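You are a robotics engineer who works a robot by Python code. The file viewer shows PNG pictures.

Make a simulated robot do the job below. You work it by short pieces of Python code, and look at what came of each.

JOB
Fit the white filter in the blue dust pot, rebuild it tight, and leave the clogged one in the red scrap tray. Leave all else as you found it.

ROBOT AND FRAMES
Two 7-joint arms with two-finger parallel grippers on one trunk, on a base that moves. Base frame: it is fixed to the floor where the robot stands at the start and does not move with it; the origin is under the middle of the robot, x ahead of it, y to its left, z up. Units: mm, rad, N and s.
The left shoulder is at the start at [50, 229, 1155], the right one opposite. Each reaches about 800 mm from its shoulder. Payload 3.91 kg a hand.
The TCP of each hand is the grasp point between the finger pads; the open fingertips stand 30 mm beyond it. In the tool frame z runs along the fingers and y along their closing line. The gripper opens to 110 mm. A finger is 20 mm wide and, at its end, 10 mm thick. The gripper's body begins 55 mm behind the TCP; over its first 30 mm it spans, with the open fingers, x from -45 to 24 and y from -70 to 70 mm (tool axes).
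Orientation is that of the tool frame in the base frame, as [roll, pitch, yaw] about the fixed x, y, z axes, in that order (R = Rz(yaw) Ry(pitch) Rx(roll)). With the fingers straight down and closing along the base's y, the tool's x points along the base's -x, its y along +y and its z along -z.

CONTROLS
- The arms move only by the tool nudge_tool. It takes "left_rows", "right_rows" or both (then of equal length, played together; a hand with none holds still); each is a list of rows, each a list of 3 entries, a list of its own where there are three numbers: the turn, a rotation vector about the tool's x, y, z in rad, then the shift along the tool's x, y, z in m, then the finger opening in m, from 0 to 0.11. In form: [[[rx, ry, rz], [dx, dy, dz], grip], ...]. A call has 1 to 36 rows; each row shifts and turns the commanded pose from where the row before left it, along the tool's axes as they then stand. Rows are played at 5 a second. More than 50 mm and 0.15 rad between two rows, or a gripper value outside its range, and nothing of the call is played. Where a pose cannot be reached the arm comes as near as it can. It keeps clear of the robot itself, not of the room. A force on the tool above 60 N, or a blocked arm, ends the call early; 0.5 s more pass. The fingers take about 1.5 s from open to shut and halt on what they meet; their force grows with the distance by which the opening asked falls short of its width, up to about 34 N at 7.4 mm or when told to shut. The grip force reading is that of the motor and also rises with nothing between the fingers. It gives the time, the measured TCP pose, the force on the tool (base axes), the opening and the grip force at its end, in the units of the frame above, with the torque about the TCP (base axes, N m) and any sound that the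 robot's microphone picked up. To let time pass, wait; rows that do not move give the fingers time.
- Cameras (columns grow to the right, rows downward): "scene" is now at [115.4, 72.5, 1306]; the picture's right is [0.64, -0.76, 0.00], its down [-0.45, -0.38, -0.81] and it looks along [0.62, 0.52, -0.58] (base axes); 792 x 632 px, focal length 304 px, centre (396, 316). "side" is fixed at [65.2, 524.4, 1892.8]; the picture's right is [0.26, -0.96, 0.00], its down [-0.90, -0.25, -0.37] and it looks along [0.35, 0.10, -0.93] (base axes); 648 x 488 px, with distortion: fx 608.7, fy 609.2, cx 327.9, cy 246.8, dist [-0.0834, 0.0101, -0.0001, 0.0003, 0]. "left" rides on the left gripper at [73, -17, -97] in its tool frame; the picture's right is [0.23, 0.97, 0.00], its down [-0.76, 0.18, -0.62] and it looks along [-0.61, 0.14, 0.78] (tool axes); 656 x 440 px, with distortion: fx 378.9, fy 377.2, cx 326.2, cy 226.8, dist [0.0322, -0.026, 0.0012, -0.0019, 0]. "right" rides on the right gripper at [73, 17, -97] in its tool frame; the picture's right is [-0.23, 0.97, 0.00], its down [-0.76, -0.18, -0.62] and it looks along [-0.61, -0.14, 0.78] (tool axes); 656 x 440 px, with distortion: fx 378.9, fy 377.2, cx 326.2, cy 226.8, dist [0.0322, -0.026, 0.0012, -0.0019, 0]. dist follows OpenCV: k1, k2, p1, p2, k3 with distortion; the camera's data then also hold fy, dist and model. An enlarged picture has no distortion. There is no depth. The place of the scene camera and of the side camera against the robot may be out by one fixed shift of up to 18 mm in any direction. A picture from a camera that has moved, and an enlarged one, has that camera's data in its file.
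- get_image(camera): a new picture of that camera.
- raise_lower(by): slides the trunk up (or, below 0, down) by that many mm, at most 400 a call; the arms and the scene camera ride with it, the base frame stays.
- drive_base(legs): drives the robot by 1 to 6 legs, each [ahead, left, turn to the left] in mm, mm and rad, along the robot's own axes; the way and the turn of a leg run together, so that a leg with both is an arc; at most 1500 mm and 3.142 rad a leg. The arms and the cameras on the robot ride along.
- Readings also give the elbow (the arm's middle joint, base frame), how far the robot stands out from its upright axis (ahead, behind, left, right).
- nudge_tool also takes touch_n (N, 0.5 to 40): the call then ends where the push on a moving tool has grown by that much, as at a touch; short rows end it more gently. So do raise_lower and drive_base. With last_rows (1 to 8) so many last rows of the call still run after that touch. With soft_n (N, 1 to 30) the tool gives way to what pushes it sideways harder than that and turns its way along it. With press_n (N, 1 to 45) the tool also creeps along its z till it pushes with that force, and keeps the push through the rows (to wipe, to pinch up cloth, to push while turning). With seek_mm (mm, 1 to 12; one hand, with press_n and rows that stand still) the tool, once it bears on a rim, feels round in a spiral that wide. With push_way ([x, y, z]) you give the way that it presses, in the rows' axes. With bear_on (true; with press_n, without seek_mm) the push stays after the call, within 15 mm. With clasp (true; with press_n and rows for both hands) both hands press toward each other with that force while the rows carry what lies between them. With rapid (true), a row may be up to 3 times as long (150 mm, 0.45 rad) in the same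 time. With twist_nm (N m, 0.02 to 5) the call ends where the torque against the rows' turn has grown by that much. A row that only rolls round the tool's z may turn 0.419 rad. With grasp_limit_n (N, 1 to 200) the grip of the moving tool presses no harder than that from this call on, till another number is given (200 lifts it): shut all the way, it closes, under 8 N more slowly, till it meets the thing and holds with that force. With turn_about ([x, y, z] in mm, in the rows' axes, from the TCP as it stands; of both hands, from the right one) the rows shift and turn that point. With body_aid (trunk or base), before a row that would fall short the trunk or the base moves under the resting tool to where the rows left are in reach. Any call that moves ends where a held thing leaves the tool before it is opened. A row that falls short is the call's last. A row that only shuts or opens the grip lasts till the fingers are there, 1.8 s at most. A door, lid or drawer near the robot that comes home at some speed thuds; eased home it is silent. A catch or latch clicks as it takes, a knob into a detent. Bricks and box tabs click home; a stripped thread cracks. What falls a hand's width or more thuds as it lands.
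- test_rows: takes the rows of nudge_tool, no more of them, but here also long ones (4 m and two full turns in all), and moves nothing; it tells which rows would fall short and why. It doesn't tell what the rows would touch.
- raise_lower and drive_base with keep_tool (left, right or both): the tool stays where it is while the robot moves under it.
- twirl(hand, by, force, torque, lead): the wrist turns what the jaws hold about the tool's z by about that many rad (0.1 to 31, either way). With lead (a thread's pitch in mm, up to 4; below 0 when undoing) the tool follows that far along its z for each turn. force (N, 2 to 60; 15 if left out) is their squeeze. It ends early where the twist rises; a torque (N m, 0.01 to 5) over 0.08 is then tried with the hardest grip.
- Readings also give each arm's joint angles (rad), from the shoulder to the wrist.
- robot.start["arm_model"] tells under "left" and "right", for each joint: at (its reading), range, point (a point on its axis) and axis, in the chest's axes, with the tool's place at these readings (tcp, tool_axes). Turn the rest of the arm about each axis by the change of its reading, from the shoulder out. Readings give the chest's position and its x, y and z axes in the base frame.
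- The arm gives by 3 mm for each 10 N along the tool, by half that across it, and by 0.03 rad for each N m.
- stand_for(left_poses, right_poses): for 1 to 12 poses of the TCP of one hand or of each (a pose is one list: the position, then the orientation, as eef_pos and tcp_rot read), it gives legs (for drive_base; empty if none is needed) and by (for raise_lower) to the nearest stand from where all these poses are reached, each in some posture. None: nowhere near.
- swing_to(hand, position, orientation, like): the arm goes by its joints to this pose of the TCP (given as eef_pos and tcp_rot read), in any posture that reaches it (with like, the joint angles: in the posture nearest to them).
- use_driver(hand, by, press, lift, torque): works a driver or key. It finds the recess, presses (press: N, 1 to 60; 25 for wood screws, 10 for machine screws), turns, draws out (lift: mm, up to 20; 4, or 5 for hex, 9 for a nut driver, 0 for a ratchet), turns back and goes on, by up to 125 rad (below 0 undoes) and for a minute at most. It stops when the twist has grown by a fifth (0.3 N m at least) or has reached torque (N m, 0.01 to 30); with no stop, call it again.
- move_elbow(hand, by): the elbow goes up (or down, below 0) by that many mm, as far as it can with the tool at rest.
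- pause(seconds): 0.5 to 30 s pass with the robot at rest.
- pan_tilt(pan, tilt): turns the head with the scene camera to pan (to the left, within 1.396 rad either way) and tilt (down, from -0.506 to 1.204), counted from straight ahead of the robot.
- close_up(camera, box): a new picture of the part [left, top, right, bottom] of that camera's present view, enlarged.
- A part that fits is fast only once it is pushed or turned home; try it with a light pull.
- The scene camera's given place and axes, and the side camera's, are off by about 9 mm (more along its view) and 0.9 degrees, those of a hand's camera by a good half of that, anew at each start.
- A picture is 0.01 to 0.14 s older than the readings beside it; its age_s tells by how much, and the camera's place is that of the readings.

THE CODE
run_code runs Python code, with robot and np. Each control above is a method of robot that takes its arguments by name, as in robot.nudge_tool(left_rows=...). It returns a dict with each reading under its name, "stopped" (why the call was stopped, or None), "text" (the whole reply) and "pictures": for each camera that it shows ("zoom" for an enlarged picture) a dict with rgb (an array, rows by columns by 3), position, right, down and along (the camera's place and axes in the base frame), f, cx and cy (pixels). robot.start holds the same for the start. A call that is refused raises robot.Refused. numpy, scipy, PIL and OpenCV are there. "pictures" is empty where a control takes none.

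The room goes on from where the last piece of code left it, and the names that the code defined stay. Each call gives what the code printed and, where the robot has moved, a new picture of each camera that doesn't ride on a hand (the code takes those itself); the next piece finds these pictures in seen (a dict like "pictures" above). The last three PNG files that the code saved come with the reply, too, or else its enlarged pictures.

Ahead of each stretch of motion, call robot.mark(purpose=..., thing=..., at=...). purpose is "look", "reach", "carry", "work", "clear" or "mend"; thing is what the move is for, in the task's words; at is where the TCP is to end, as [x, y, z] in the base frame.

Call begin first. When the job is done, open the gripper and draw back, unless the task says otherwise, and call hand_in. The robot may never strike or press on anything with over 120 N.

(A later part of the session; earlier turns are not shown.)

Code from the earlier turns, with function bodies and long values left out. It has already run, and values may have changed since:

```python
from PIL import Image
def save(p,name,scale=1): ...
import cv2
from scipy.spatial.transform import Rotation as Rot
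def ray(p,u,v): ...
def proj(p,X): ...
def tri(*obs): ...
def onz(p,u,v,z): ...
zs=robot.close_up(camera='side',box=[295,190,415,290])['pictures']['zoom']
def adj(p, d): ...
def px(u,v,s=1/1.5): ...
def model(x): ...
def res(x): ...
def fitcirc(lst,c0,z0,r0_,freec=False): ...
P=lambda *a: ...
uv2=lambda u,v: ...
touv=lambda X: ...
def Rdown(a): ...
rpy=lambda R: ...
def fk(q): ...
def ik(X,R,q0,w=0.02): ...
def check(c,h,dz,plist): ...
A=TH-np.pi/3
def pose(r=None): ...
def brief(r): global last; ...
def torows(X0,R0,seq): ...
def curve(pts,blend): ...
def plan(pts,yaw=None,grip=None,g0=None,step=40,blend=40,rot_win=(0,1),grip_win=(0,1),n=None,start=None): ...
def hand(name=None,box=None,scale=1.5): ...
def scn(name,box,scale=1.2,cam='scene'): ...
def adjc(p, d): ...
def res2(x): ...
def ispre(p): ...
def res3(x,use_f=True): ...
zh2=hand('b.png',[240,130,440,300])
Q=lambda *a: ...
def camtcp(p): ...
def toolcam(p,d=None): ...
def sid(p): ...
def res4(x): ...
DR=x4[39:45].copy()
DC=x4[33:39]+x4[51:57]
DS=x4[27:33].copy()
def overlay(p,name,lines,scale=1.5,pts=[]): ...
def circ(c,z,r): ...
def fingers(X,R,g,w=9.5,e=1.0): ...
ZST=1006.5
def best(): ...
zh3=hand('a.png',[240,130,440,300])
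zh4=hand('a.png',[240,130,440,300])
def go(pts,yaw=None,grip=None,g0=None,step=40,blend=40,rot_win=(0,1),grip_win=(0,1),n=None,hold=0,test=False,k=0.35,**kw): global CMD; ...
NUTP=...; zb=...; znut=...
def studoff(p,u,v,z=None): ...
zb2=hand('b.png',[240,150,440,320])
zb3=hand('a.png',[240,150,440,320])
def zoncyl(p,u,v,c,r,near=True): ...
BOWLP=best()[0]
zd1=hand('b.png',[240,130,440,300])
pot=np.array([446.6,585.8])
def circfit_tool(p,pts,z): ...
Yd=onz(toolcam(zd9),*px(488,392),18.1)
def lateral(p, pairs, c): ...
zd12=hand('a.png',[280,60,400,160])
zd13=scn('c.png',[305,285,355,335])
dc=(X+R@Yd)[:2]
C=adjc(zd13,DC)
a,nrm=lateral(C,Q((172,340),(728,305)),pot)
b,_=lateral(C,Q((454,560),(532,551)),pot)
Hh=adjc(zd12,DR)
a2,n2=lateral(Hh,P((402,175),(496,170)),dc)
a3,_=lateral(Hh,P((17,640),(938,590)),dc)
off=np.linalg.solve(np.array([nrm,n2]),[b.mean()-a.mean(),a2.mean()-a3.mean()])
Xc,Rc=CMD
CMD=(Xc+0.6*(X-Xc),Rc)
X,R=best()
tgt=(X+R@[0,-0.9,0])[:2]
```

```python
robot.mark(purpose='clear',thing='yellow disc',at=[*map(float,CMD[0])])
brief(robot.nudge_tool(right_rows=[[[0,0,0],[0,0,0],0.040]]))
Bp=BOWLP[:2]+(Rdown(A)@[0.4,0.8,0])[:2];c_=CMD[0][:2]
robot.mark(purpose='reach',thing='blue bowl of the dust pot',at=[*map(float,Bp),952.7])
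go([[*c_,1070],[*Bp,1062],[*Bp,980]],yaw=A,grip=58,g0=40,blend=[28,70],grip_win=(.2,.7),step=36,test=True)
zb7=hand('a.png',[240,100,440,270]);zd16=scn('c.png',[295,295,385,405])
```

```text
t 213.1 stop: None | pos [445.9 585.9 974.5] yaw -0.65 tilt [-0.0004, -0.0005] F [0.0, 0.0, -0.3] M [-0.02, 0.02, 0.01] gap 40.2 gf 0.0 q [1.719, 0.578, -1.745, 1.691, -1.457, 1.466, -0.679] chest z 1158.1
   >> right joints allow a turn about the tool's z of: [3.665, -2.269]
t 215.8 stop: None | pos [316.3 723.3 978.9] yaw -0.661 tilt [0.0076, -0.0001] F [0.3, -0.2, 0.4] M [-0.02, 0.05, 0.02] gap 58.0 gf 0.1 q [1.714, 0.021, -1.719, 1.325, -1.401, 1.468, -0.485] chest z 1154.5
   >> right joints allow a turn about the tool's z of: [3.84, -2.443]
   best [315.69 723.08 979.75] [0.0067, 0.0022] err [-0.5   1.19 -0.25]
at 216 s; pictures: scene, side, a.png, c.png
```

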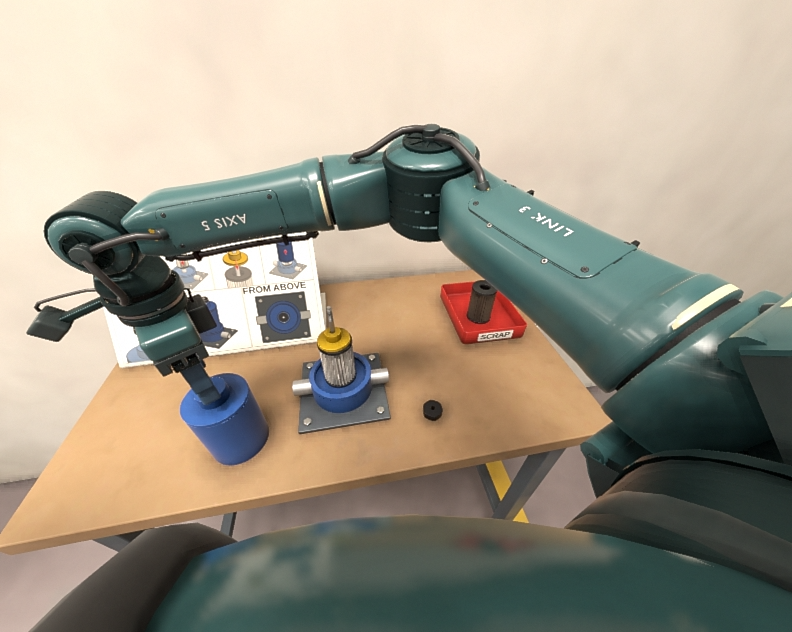

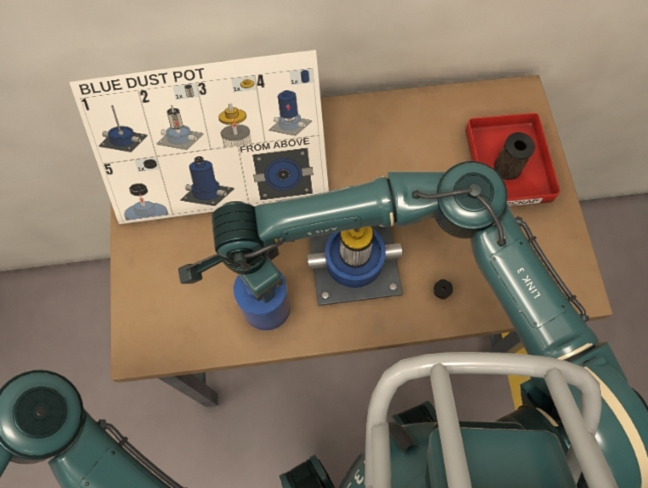

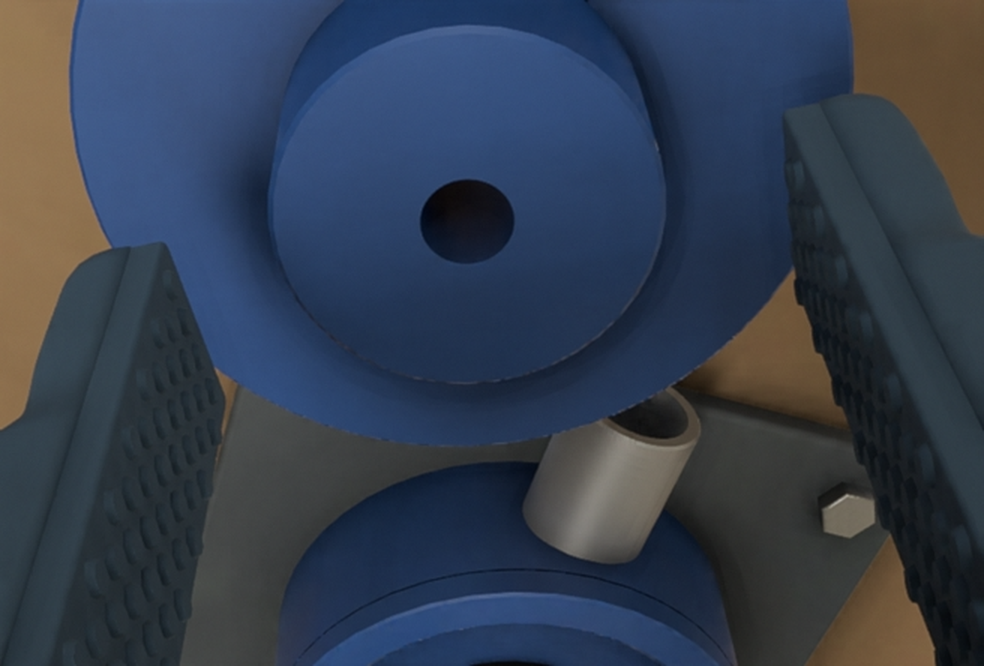

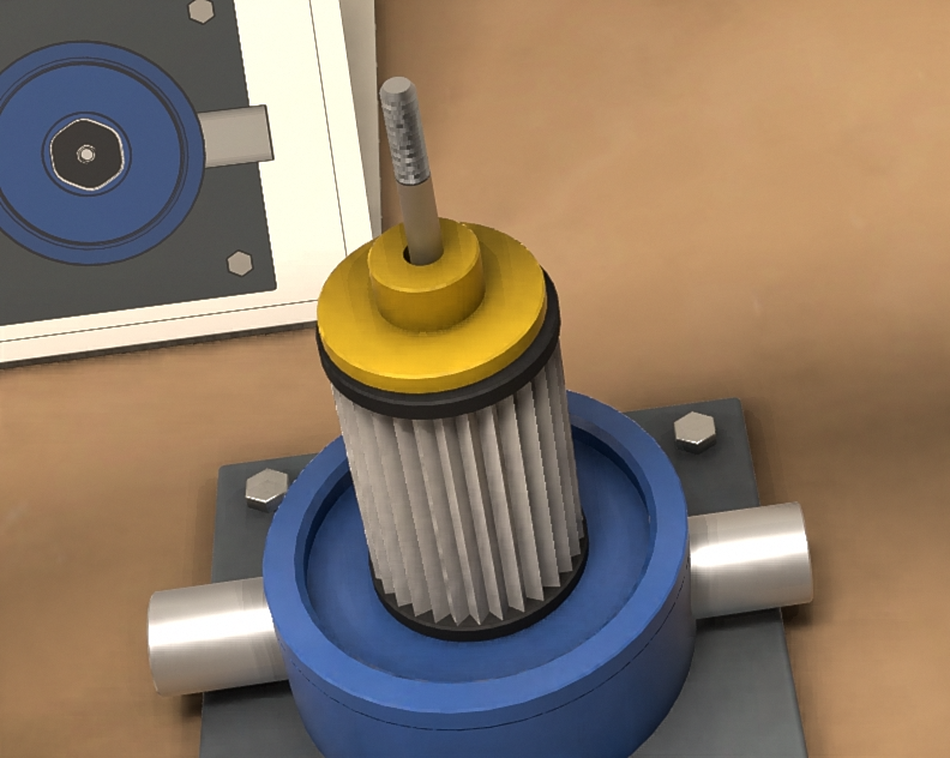

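```python
X,R=best();Y=onz(toolcam(zb7),*px(467,221),X[2]-939.3);W=X+R@Y;print(Y,W)
Xc,Rc=CMD;CMD=(Xc+0.3*(X-Xc),Rc@Rot.from_rotvec(0.5*Rot.from_matrix(Rc.T@R).as_rotvec()).as_matrix())
go([[*W[:2],952.8]],yaw=A,grip=52,g0=58,step=9)
robot.mark(purpose='carry',thing='blue bowl of the dust pot',at=[*map(float,pot),998])
r=brief(robot.nudge_tool(right_rows=[[[0,0,0],[0,0,0],0.0]],grasp_limit_n=200));BG2=best();print(BG2[0],BG2[1][:2,2]*1000)
zb8=hand('a.png',[240,150,440,320])
if 39<r['right_finger_gap']<44:
    go([[*W[:2],1186],[*pot,1190],[*pot,1165]],yaw=A,grip=0,blend=[70,22],step=34,test=True)
    zb9=hand('b.png');zb10=scn('c.png',[270,230,400,400])
```

```text
[-0.4  -1.7  40.45] [315.23 721.57 939.29]
t 217.6 stop: None | pos [313.6 719.6 953. ] yaw -0.661 tilt [-0.0008, -0.0027] F [-1.0, 0.6, 0.0] M [0.03, -0.02, -0.01] gap 52.5 gf 0.0 q [1.672, 0.026, -1.745, 1.34, -1.429, 1.428, -0.471] chest z 1154.5
   >> right joints allow a turn about the tool's z of: [3.491, -2.443]
   best [314.38 719.53 953.53] [-0.0012, -0.0016] err [-0.85 -2.04  0.73]
t 218.6 stop: None | pos [313.6 719.7 953. ] yaw -0.661 tilt [-0.0008, -0.0027] F [-0.7, 0.8, -0.1] M [0.07, -0.05, 0.02] gap 41.6 gf 33.6 q [1.672, 0.026, -1.745, 1.34, -1.429, 1.428, -0.473] chest z 1154.5
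   >> right joints allow a turn about the tool's z of: [3.491, -2.443]
[314.47 719.66 953.52] [-1.03 -1.3 ]
t 222.1 stop: None | pos [ 446.9  585.1 1164.8] yaw -0.663 tilt [-0.0022, -0.0028] F [0.1, 0.0, -3.8] M [0.01, 0.02, 0.0] gap 41.6 gf 33.6 q [2.03, 0.51, -1.602, 1.484, -1.18, 1.794, -0.756] chest z 1158.1
   >> right joints allow a turn about the tool's z of: [4.189, -2.269]
   best [ 447.9   585.08 1164.97] [-0.0016, -0.0018] err [ 1.3  -0.72 -0.03]
at 222 s; pictures: scene, side, a.png, b.png, c.png
```

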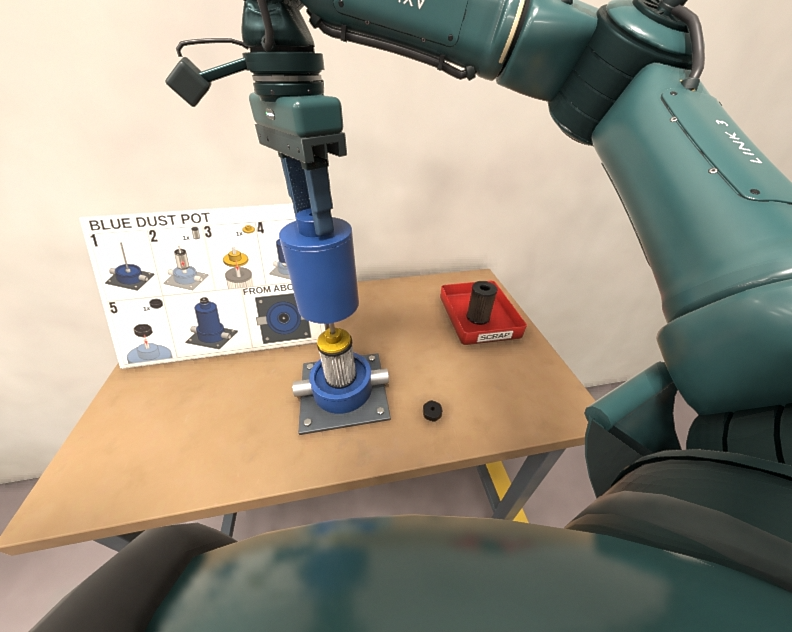

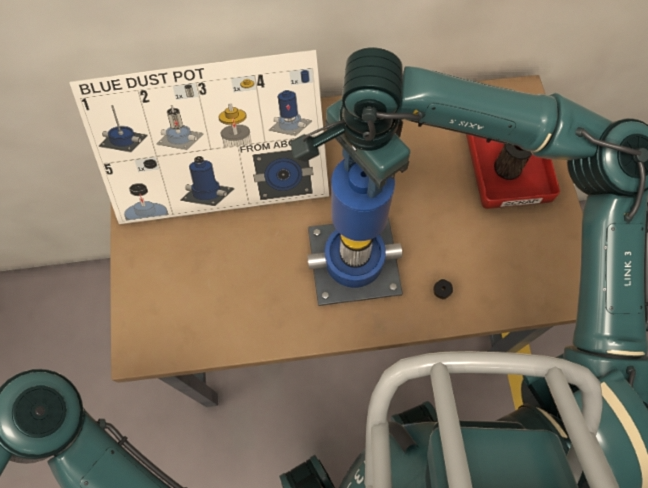

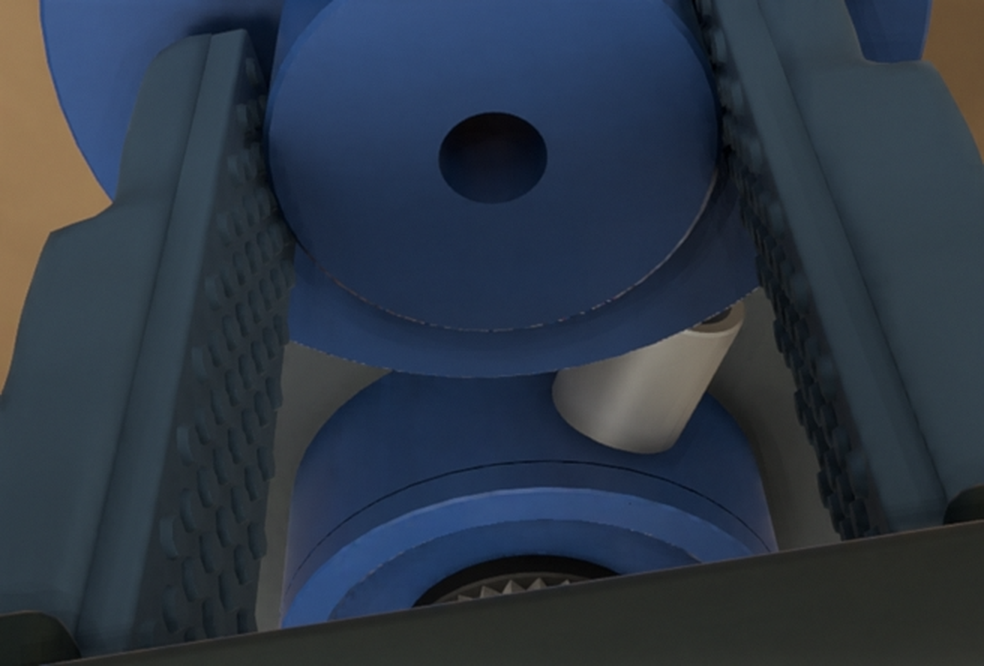

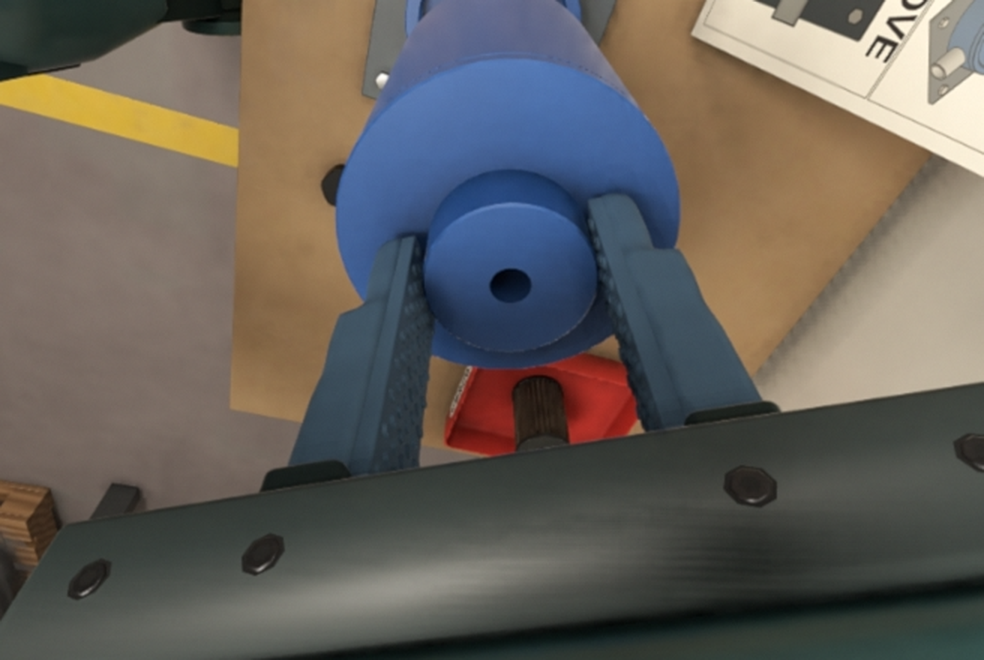

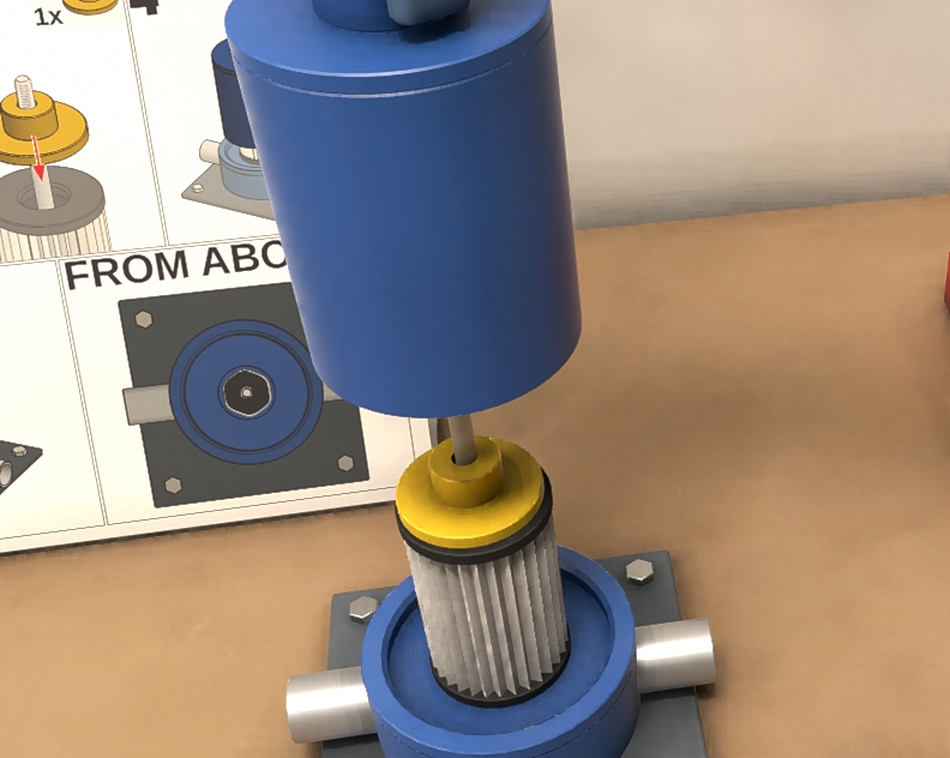

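```python
BT_=np.array([446.5,585.7])
r=go([[*BT_,1150],[*BT_,1050]],yaw=A,grip=0,step=14,blend=6)
zb11=hand('b.png');zb12=scn('c.png',[285,270,395,400])
```

```text
t 224.8 stop: None | pos [ 447.1  584.8 1050.7] yaw -0.651 tilt [-0.0002, -0.0019] F [0.2, -1.0, -3.3] M [-0.02, -0.01, 0.02] gap 41.6 gf 33.9 q [1.857, 0.571, -1.696, 1.66, -1.328, 1.583, -0.702] chest z 1158.6
   >> right joints allow a turn about the tool's z of: [4.014, -2.269]
   best [ 446.75  584.94 1050.94] [-0.0012, -0.0004] err [ 0.25 -0.76  0.94]
at 225 s; pictures: scene, side, b.png, c.png
```

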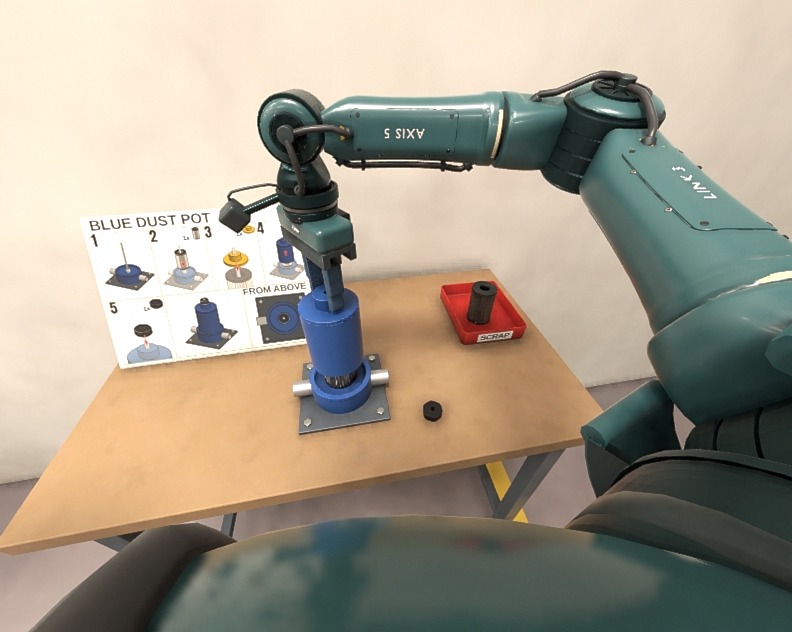

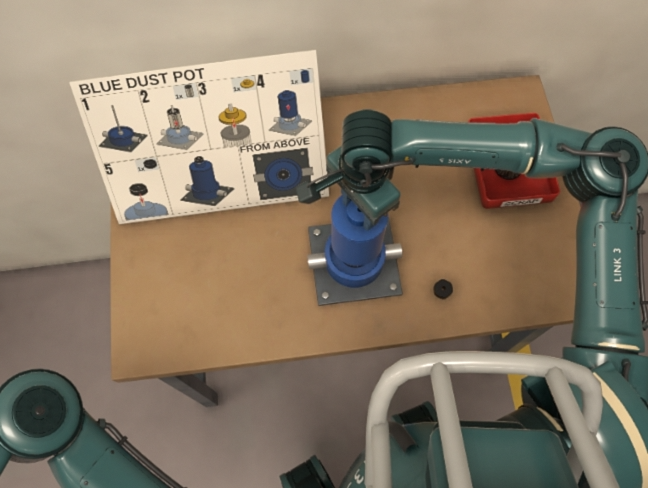

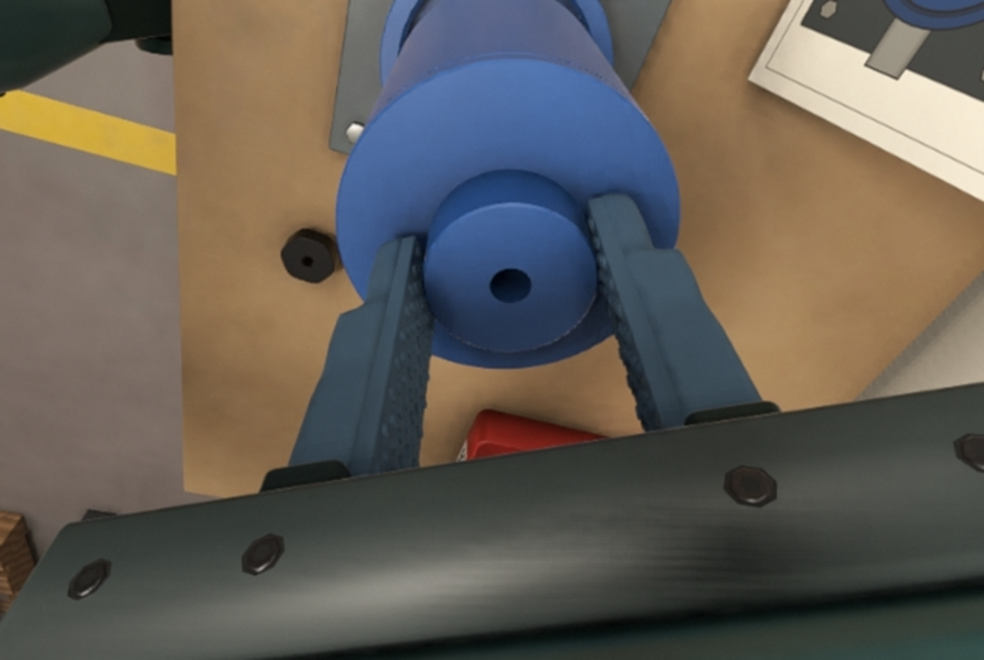

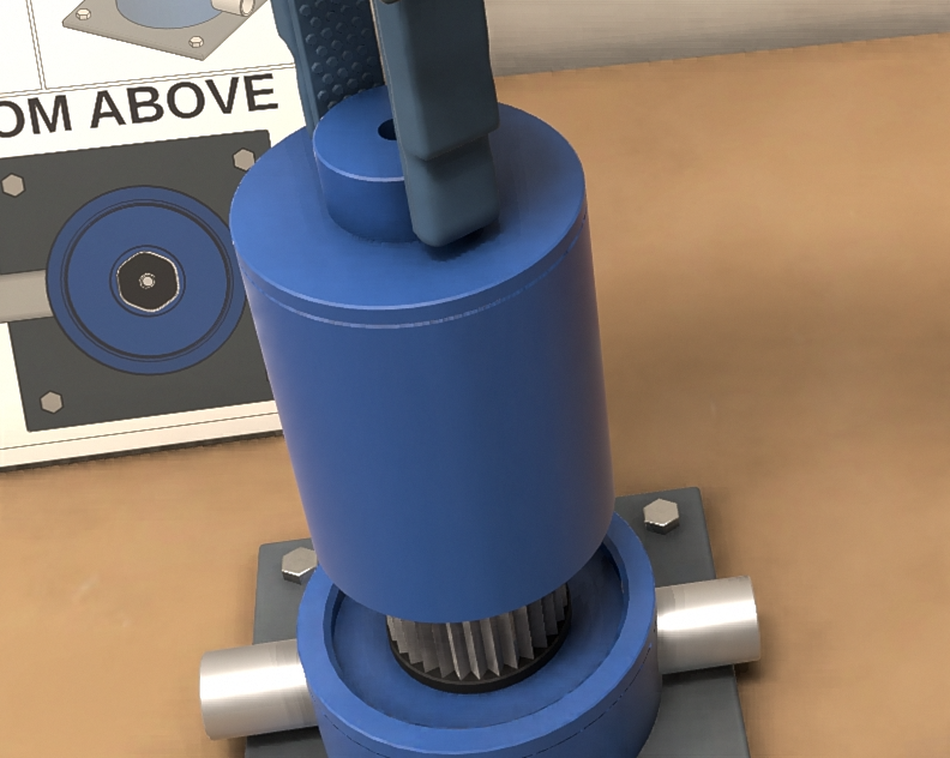

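```python
C=adjc(zb12,DC)
for nme,pts in(('top',Q((229,222),(587,182))),('bottom',Q((317,555),(615,505))),('head',Q((297,625),(656,592)))):
    a,_=lateral(C,pts,pot);print(nme,a,a.mean())
Hh=adjc(zb11,DR)
for nme,pts in(('top',P((336,215),(680,205))),('low',P((418,15),(580,18))),('head',P((380,55),(612,50)))):
    a,_=lateral(Hh,pts,pot);print(nme,a,a.mean())
robot.mark(purpose='work',thing='blue bowl of the dust pot (seat it)',at=[*map(float,BT_),998.5])
r=go([[*BT_,1047],[*BT_,994]],yaw=A,grip=0,step=3.2,blend=1,touch_n=7)
zb13=hand('b.png',[240,150,440,320]);zb14=scn('c.png',[280,280,400,430])
```

```text
top [-42.84  46.78] 1.9681983855572582
bottom [-42.66  45.97] 1.6571734418977542
head [-53.28  56.26] 1.4865476360576224
top [ 41.94 -39.97] 0.9856101940062452
low [ 44.6  -44.49] 0.0564561201326903
head [ 49.72 -46.7 ] 1.5127306036987989
t 229.3 stop: stopped in row 20 (right hand): the force on the tool changed by as much as was asked; the commanded pose now lies on the row's line, as far along as the tool got | pos [447.5 587.4 997.9] yaw -0.651 tilt [-0.0002, -0.0019] F [0.4, -0.5, -2.7] M [0.01, -0.02, 0.03] gap 41.6 gf 33.3 q [1.768, 0.576, -1.737, 1.686, -1.412, 1.496, -0.684] chest z 1158.5
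   >> right joints allow a turn about the tool's z of: [3.665, -2.269]
   >> stopped in row 20 (right hand): the force on the tool changed by as much as was asked; the commanded pose now lies on the row's line, as far along as the tool got
   best [448.07 586.48 998.79] [-0.0005, -0.0006] err [1.57 0.78 4.79]
at 229 s; pictures: scene, side, b.png, c.png
```

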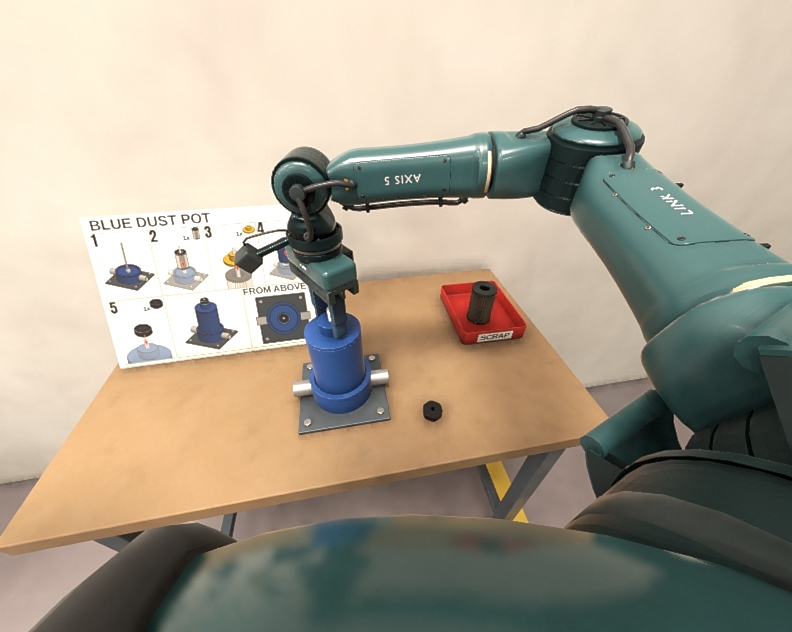

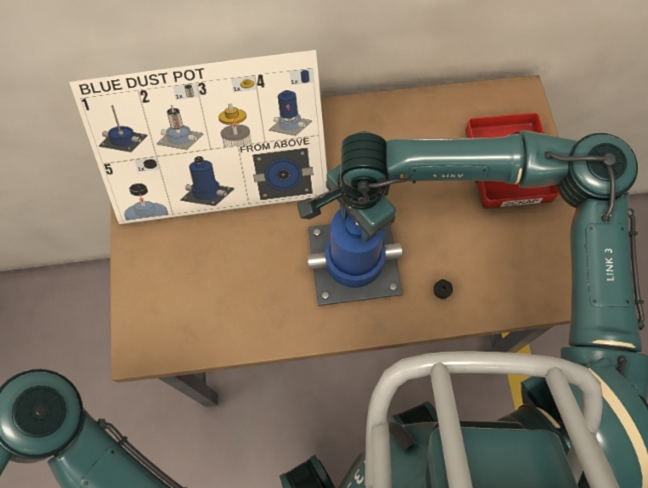

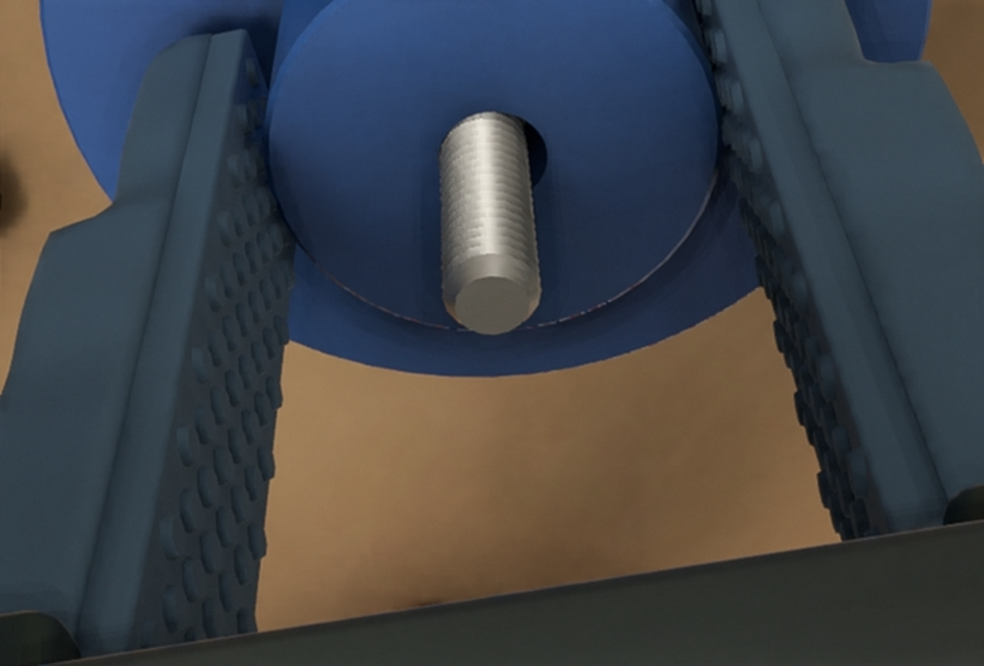

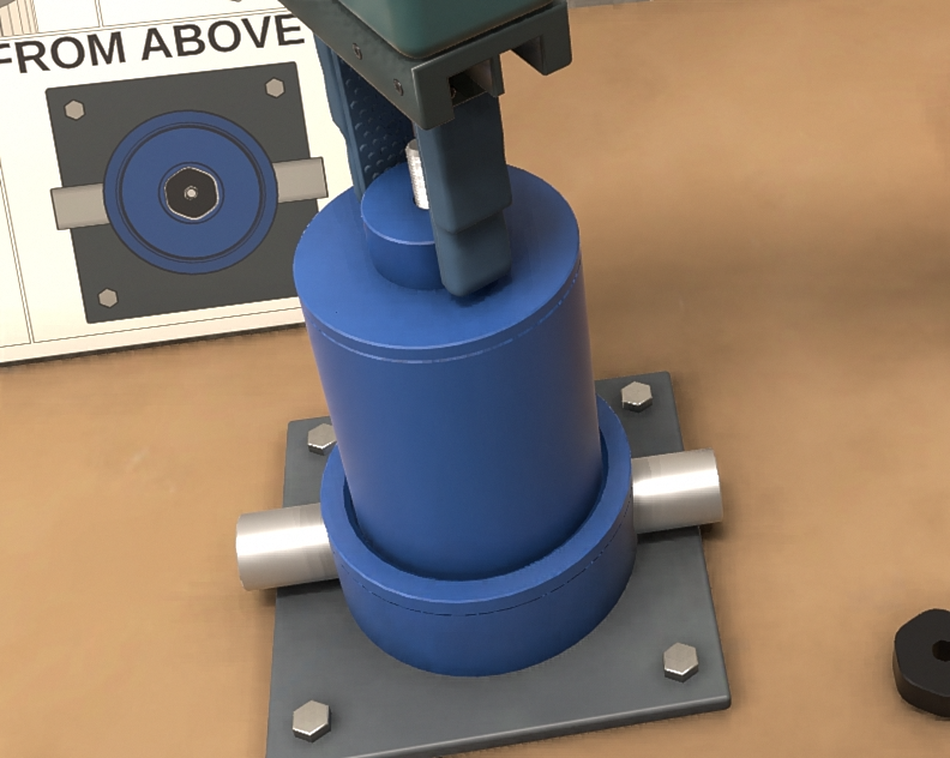

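```python
robot.mark(purpose='clear',thing='blue bowl of the dust pot',at=[*map(float,CMD[0])])
brief(robot.nudge_tool(right_rows=[[[0,0,0],[0,0,0],0.054]]))
zb15=hand('a.png',[240,150,440,320])
c_=CMD[0][:2];Np=NUTP[:2]
robot.mark(purpose='reach',thing='black nut',at=[*map(float,NUTP)])
go([[*c_,1072],[*Np,1050],[*Np,864]],yaw=0.305,grip=52,g0=54,blend=[28,90],rot_win=(.17,.85),step=38,test=True)
zn2=hand('b.png',[240,80,440,250]);zb16=scn('c.png',[295,270,365,340])
```

```text
t 229.8 stop: None | pos [446.6 585.7 999.3] yaw -0.659 tilt [-0.0018, -0.0006] F [-0.1, -0.7, -0.4] M [-0.03, 0.0, 0.04] gap 53.7 gf 0.1 q [1.768, 0.579, -1.737, 1.689, -1.412, 1.496, -0.677] chest z 1158.6
   >> right joints allow a turn about the tool's z of: [3.665, -2.269]
t 232.8 stop: None | pos [429.7 411.1 863.5] yaw 0.296 tilt [0.0039, -0.0026] F [-0.1, -0.3, 0.2] M [0.0, -0.01, -0.04] gap 52.2 gf 0.1 q [1.484, 1.107, -1.871, 2.203, -1.836, 1.297, -1.581] chest z 1160.3
   >> right joints allow a turn about the tool's z of: [4.538, -1.396]
   best [428.44 410.15 863.73] [0.0012, -0.0029] err [-3.01 -0.67 -0.27]
at 233 s; pictures: scene, side, a.png, b.png, c.png
```

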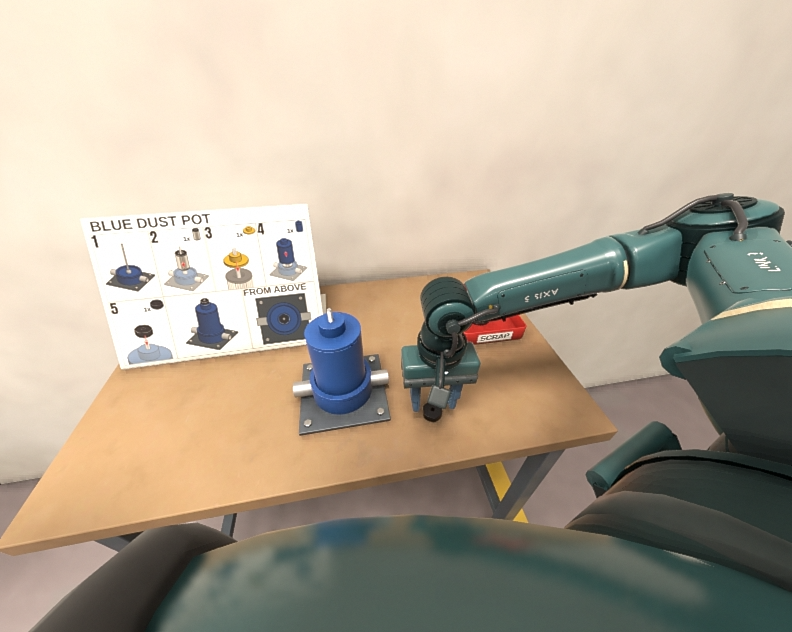

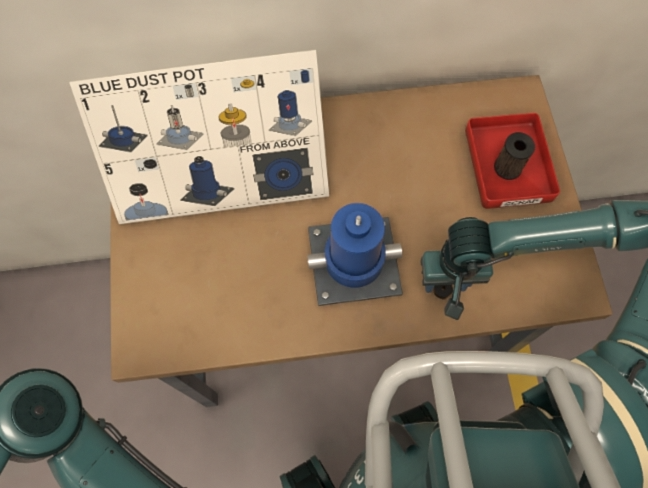

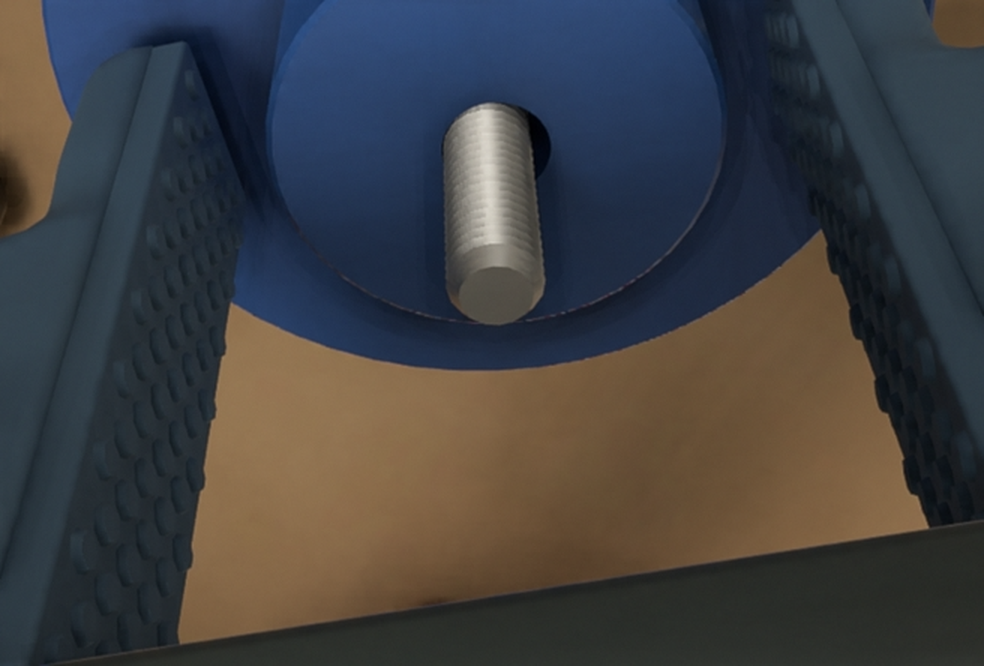

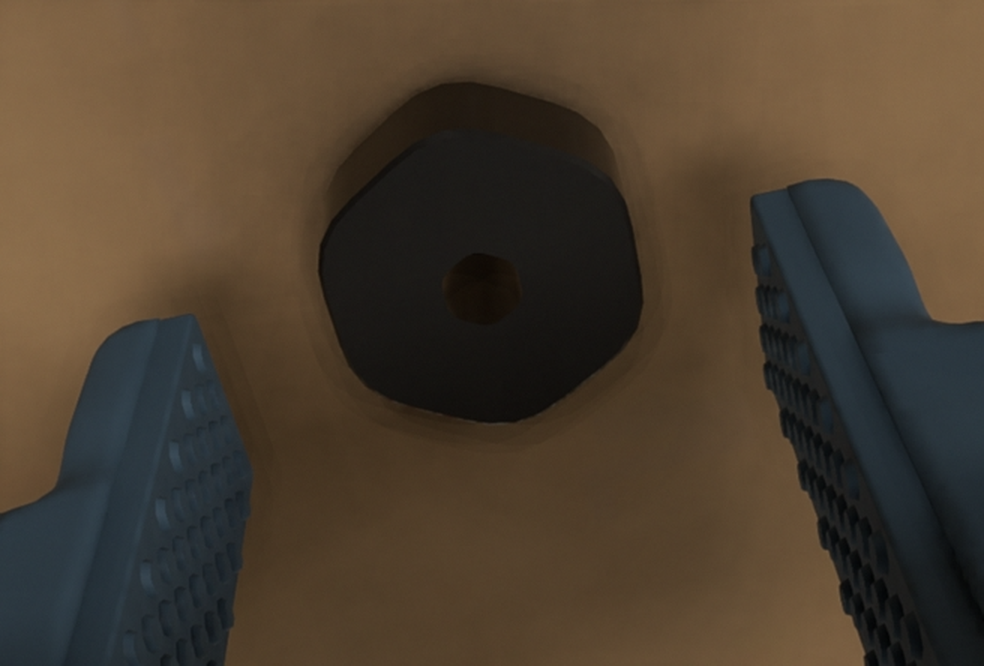

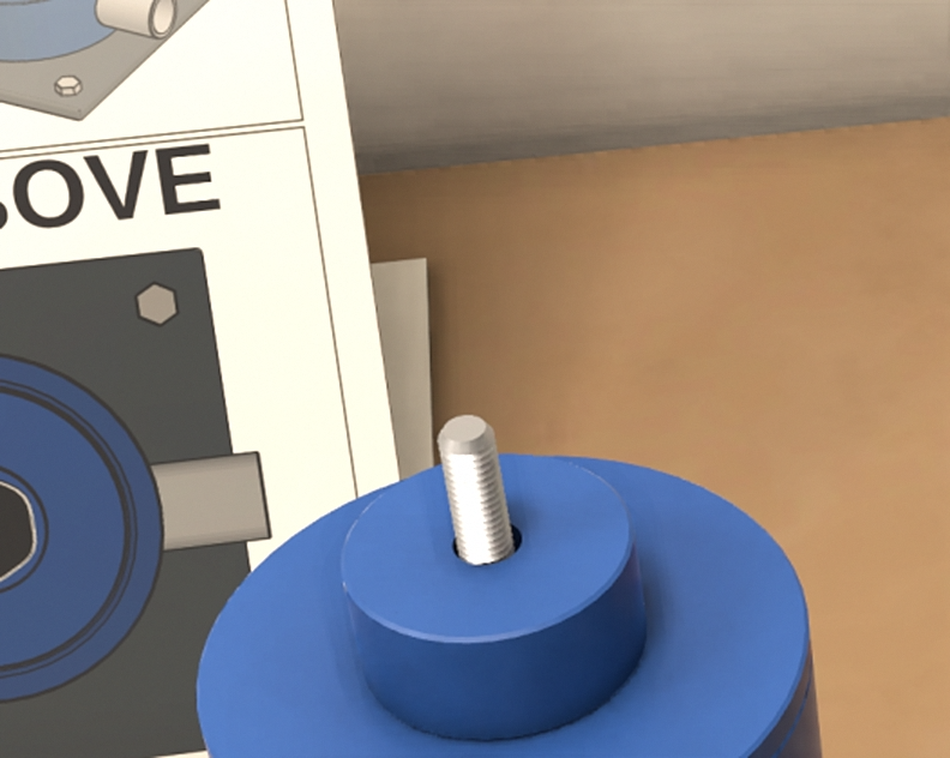

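```python
zs2=robot.close_up(camera='side',box=[295,190,415,290])['pictures']['zoom']
a=np.asarray(zs['rgb']).astype(np.uint8);b=np.asarray(zs2['rgb']).astype(np.uint8)
ga=cv2.cvtColor(a,cv2.COLOR_RGB2GRAY);gb=cv2.cvtColor(b,cv2.COLOR_RGB2GRAY)
Image.fromarray(np.stack([ga,gb,gb],2)).resize((1296,976),Image.LANCZOS).save('a.png')
C=adjc(zb16,DC);o_,d_=ray(C,*px(466,429,1/1.2));sp=np.r_[pot,ZST];C['position']=C['position']+sp-(o_+d_*((sp-o_)@d_))
S2=adjc(zs2,DS)
X,R=best();Y=onz(toolcam(zn2),*px(482,289),X[2]-819.7);W=X+R@Y;print('nut',Y,W, 'before',onz(toolcam(znut),*px(490,210),835.76-819.7))
save(zs2,'b.png',1.5)
```

```text
nut [-1.46 -0.21 44.03] [429.95 410.25 819.7 ] before [ 1.63  0.26 16.06]
at 233 s; pictures: a.png, b.png
```

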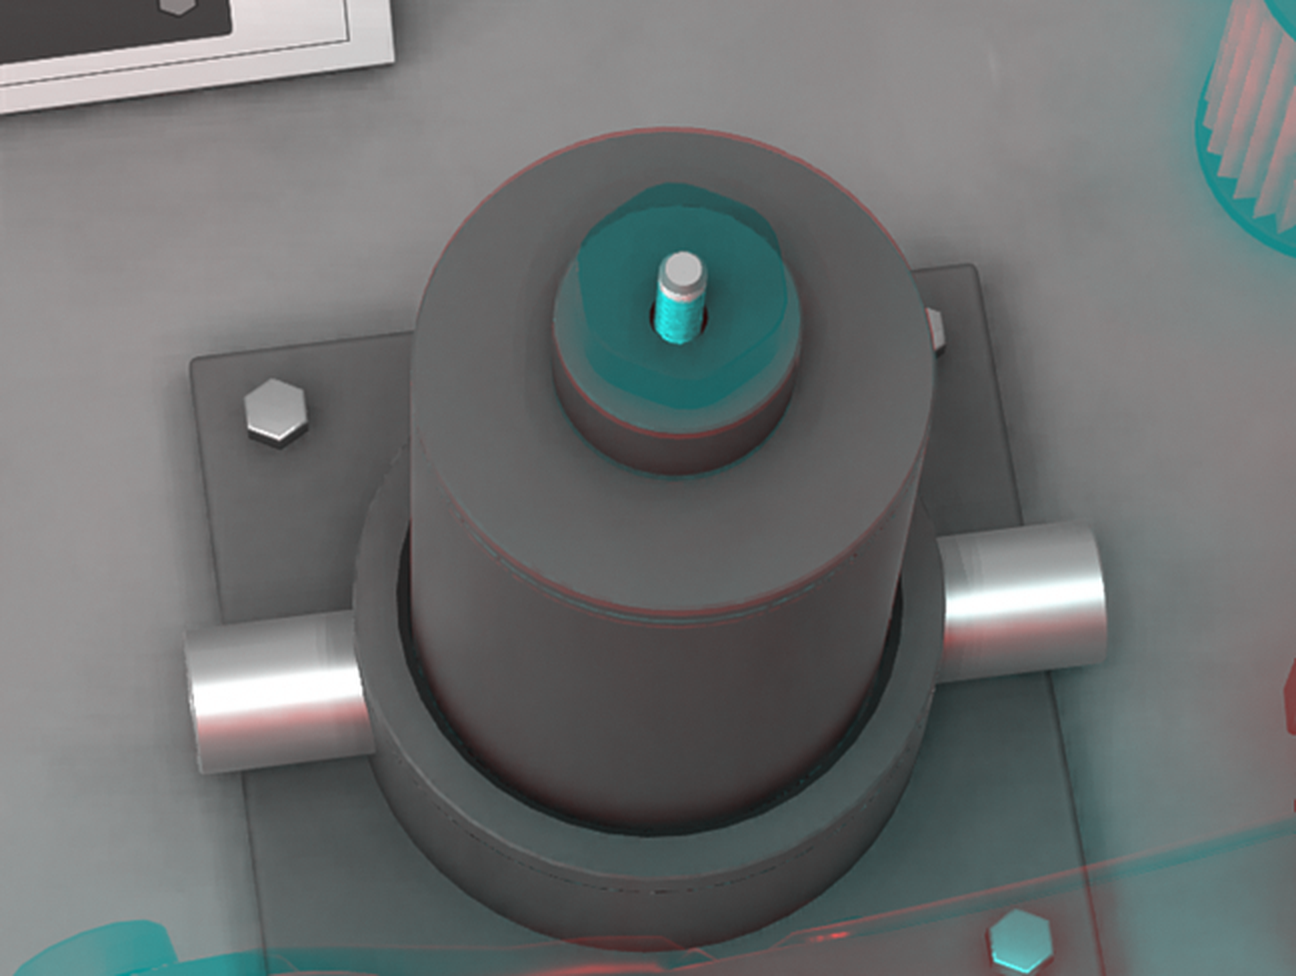

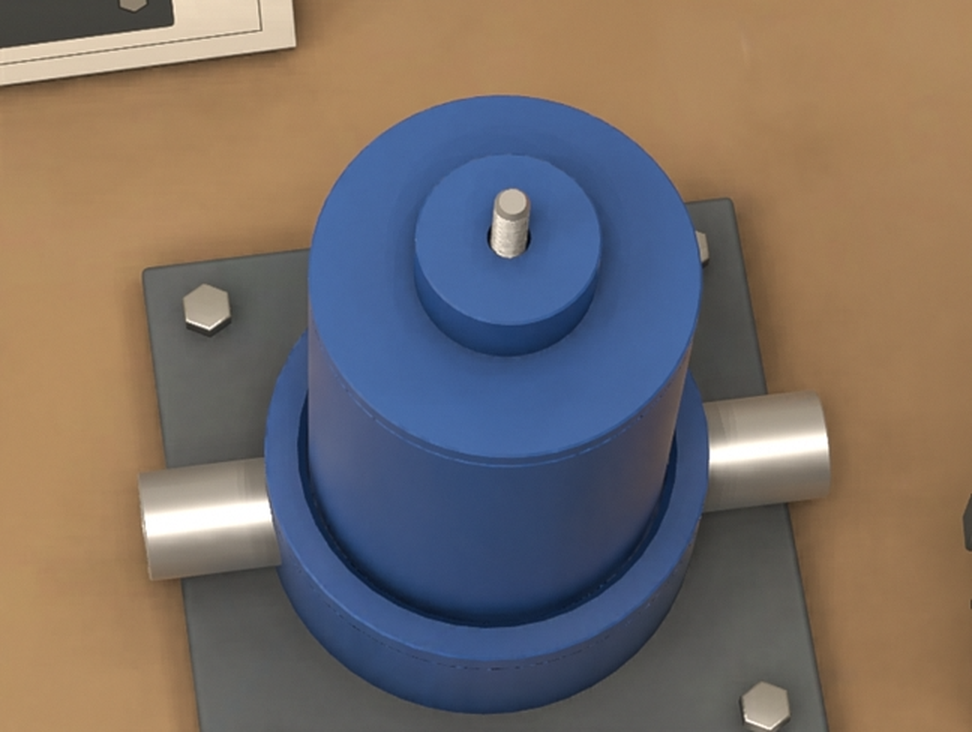

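```python
rowsA=[];rb=[]
for p,u,v in((zh2,504,234),(zh3,479,246),(zh4,490,217),(zb,499,263),(zb2,496,315),(zb3,501,314),(zd1,516,316),(zb13,492,305),(zb15,496,295)):
    Xa,Ra=camtcp(p);Xb,Rb=p['tcp'];Xm=.7*Xa+.3*Xb
    Y=onz(toolcam(p),*px(u,v),Xm[2]-ZST);W_=Xm+Ra@Y
    print(Y,W_[:2],round(float(np.arctan2(-Ra[1,0],-Ra[0,0])),2))
    rowsA.append(np.c_[np.eye(2),Ra[:2,:2]]);rb.append(W_[:2])
sol=np.linalg.lstsq(np.vstack(rowsA),np.concatenate(rb),rcond=None)[0];print('stud',sol[:2],'bias in tool',sol[2:])
```

```text
[3.33 1.59 9.11] [446.1  585.74] -0.65
[ 1.08 -1.02 11.42] [446.45 586.52] -0.66
[ 1.06  0.13 15.79] [446.8 584.9] 1.26
[ 2.68  1.7  25.2 ] [446.85 585.74] -0.66
[ 0.51 -0.39 -8.65] [445.75 586.18] -0.65
[ 0.62  0.03 -8.77] [445.86 586.24] -0.65
[ 3.71  2.08 -3.45] [446.13 586.98] -0.66
[ 0.86 -0.6  -7.77] [446.99 586.59] -0.65
[ 1.65 -0.11 -7.61] [446.78 585.94] -0.66
stud [447.06 585.73] bias in tool [ 0.86 -0.02]
at 233 s; pictures: none, as the robot has not moved
```

```python
Np=np.array([431.0,410.6]);pot=np.array([447.0,585.6])
X,R=best();Xc,Rc=CMD;CMD=(Xc+0.3*(X-Xc),Rc)
go([[*Np,850],[*Np,835.8]],yaw=0.305,grip=44,g0=52,step=9,blend=6)
zn3=hand('a.png',[240,130,440,300])
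```

```text
t 234.6 stop: None | pos [429.1 410.6 836.7] yaw 0.301 tilt [0.003, -0.0028] F [0.4, -0.3, 0.7] M [0.03, 0.04, 0.05] gap 43.5 gf 0.0 q [1.422, 1.084, -1.895, 2.159, -1.897, 1.241, -1.587] chest z 1160.3
   >> right joints allow a turn about the tool's z of: [4.538, -1.396]
   best [430.18 408.89 836.05] [0.0013, -0.0042] err [-0.82 -1.71  0.25]
at 235 s; pictures: scene, side, a.png
```

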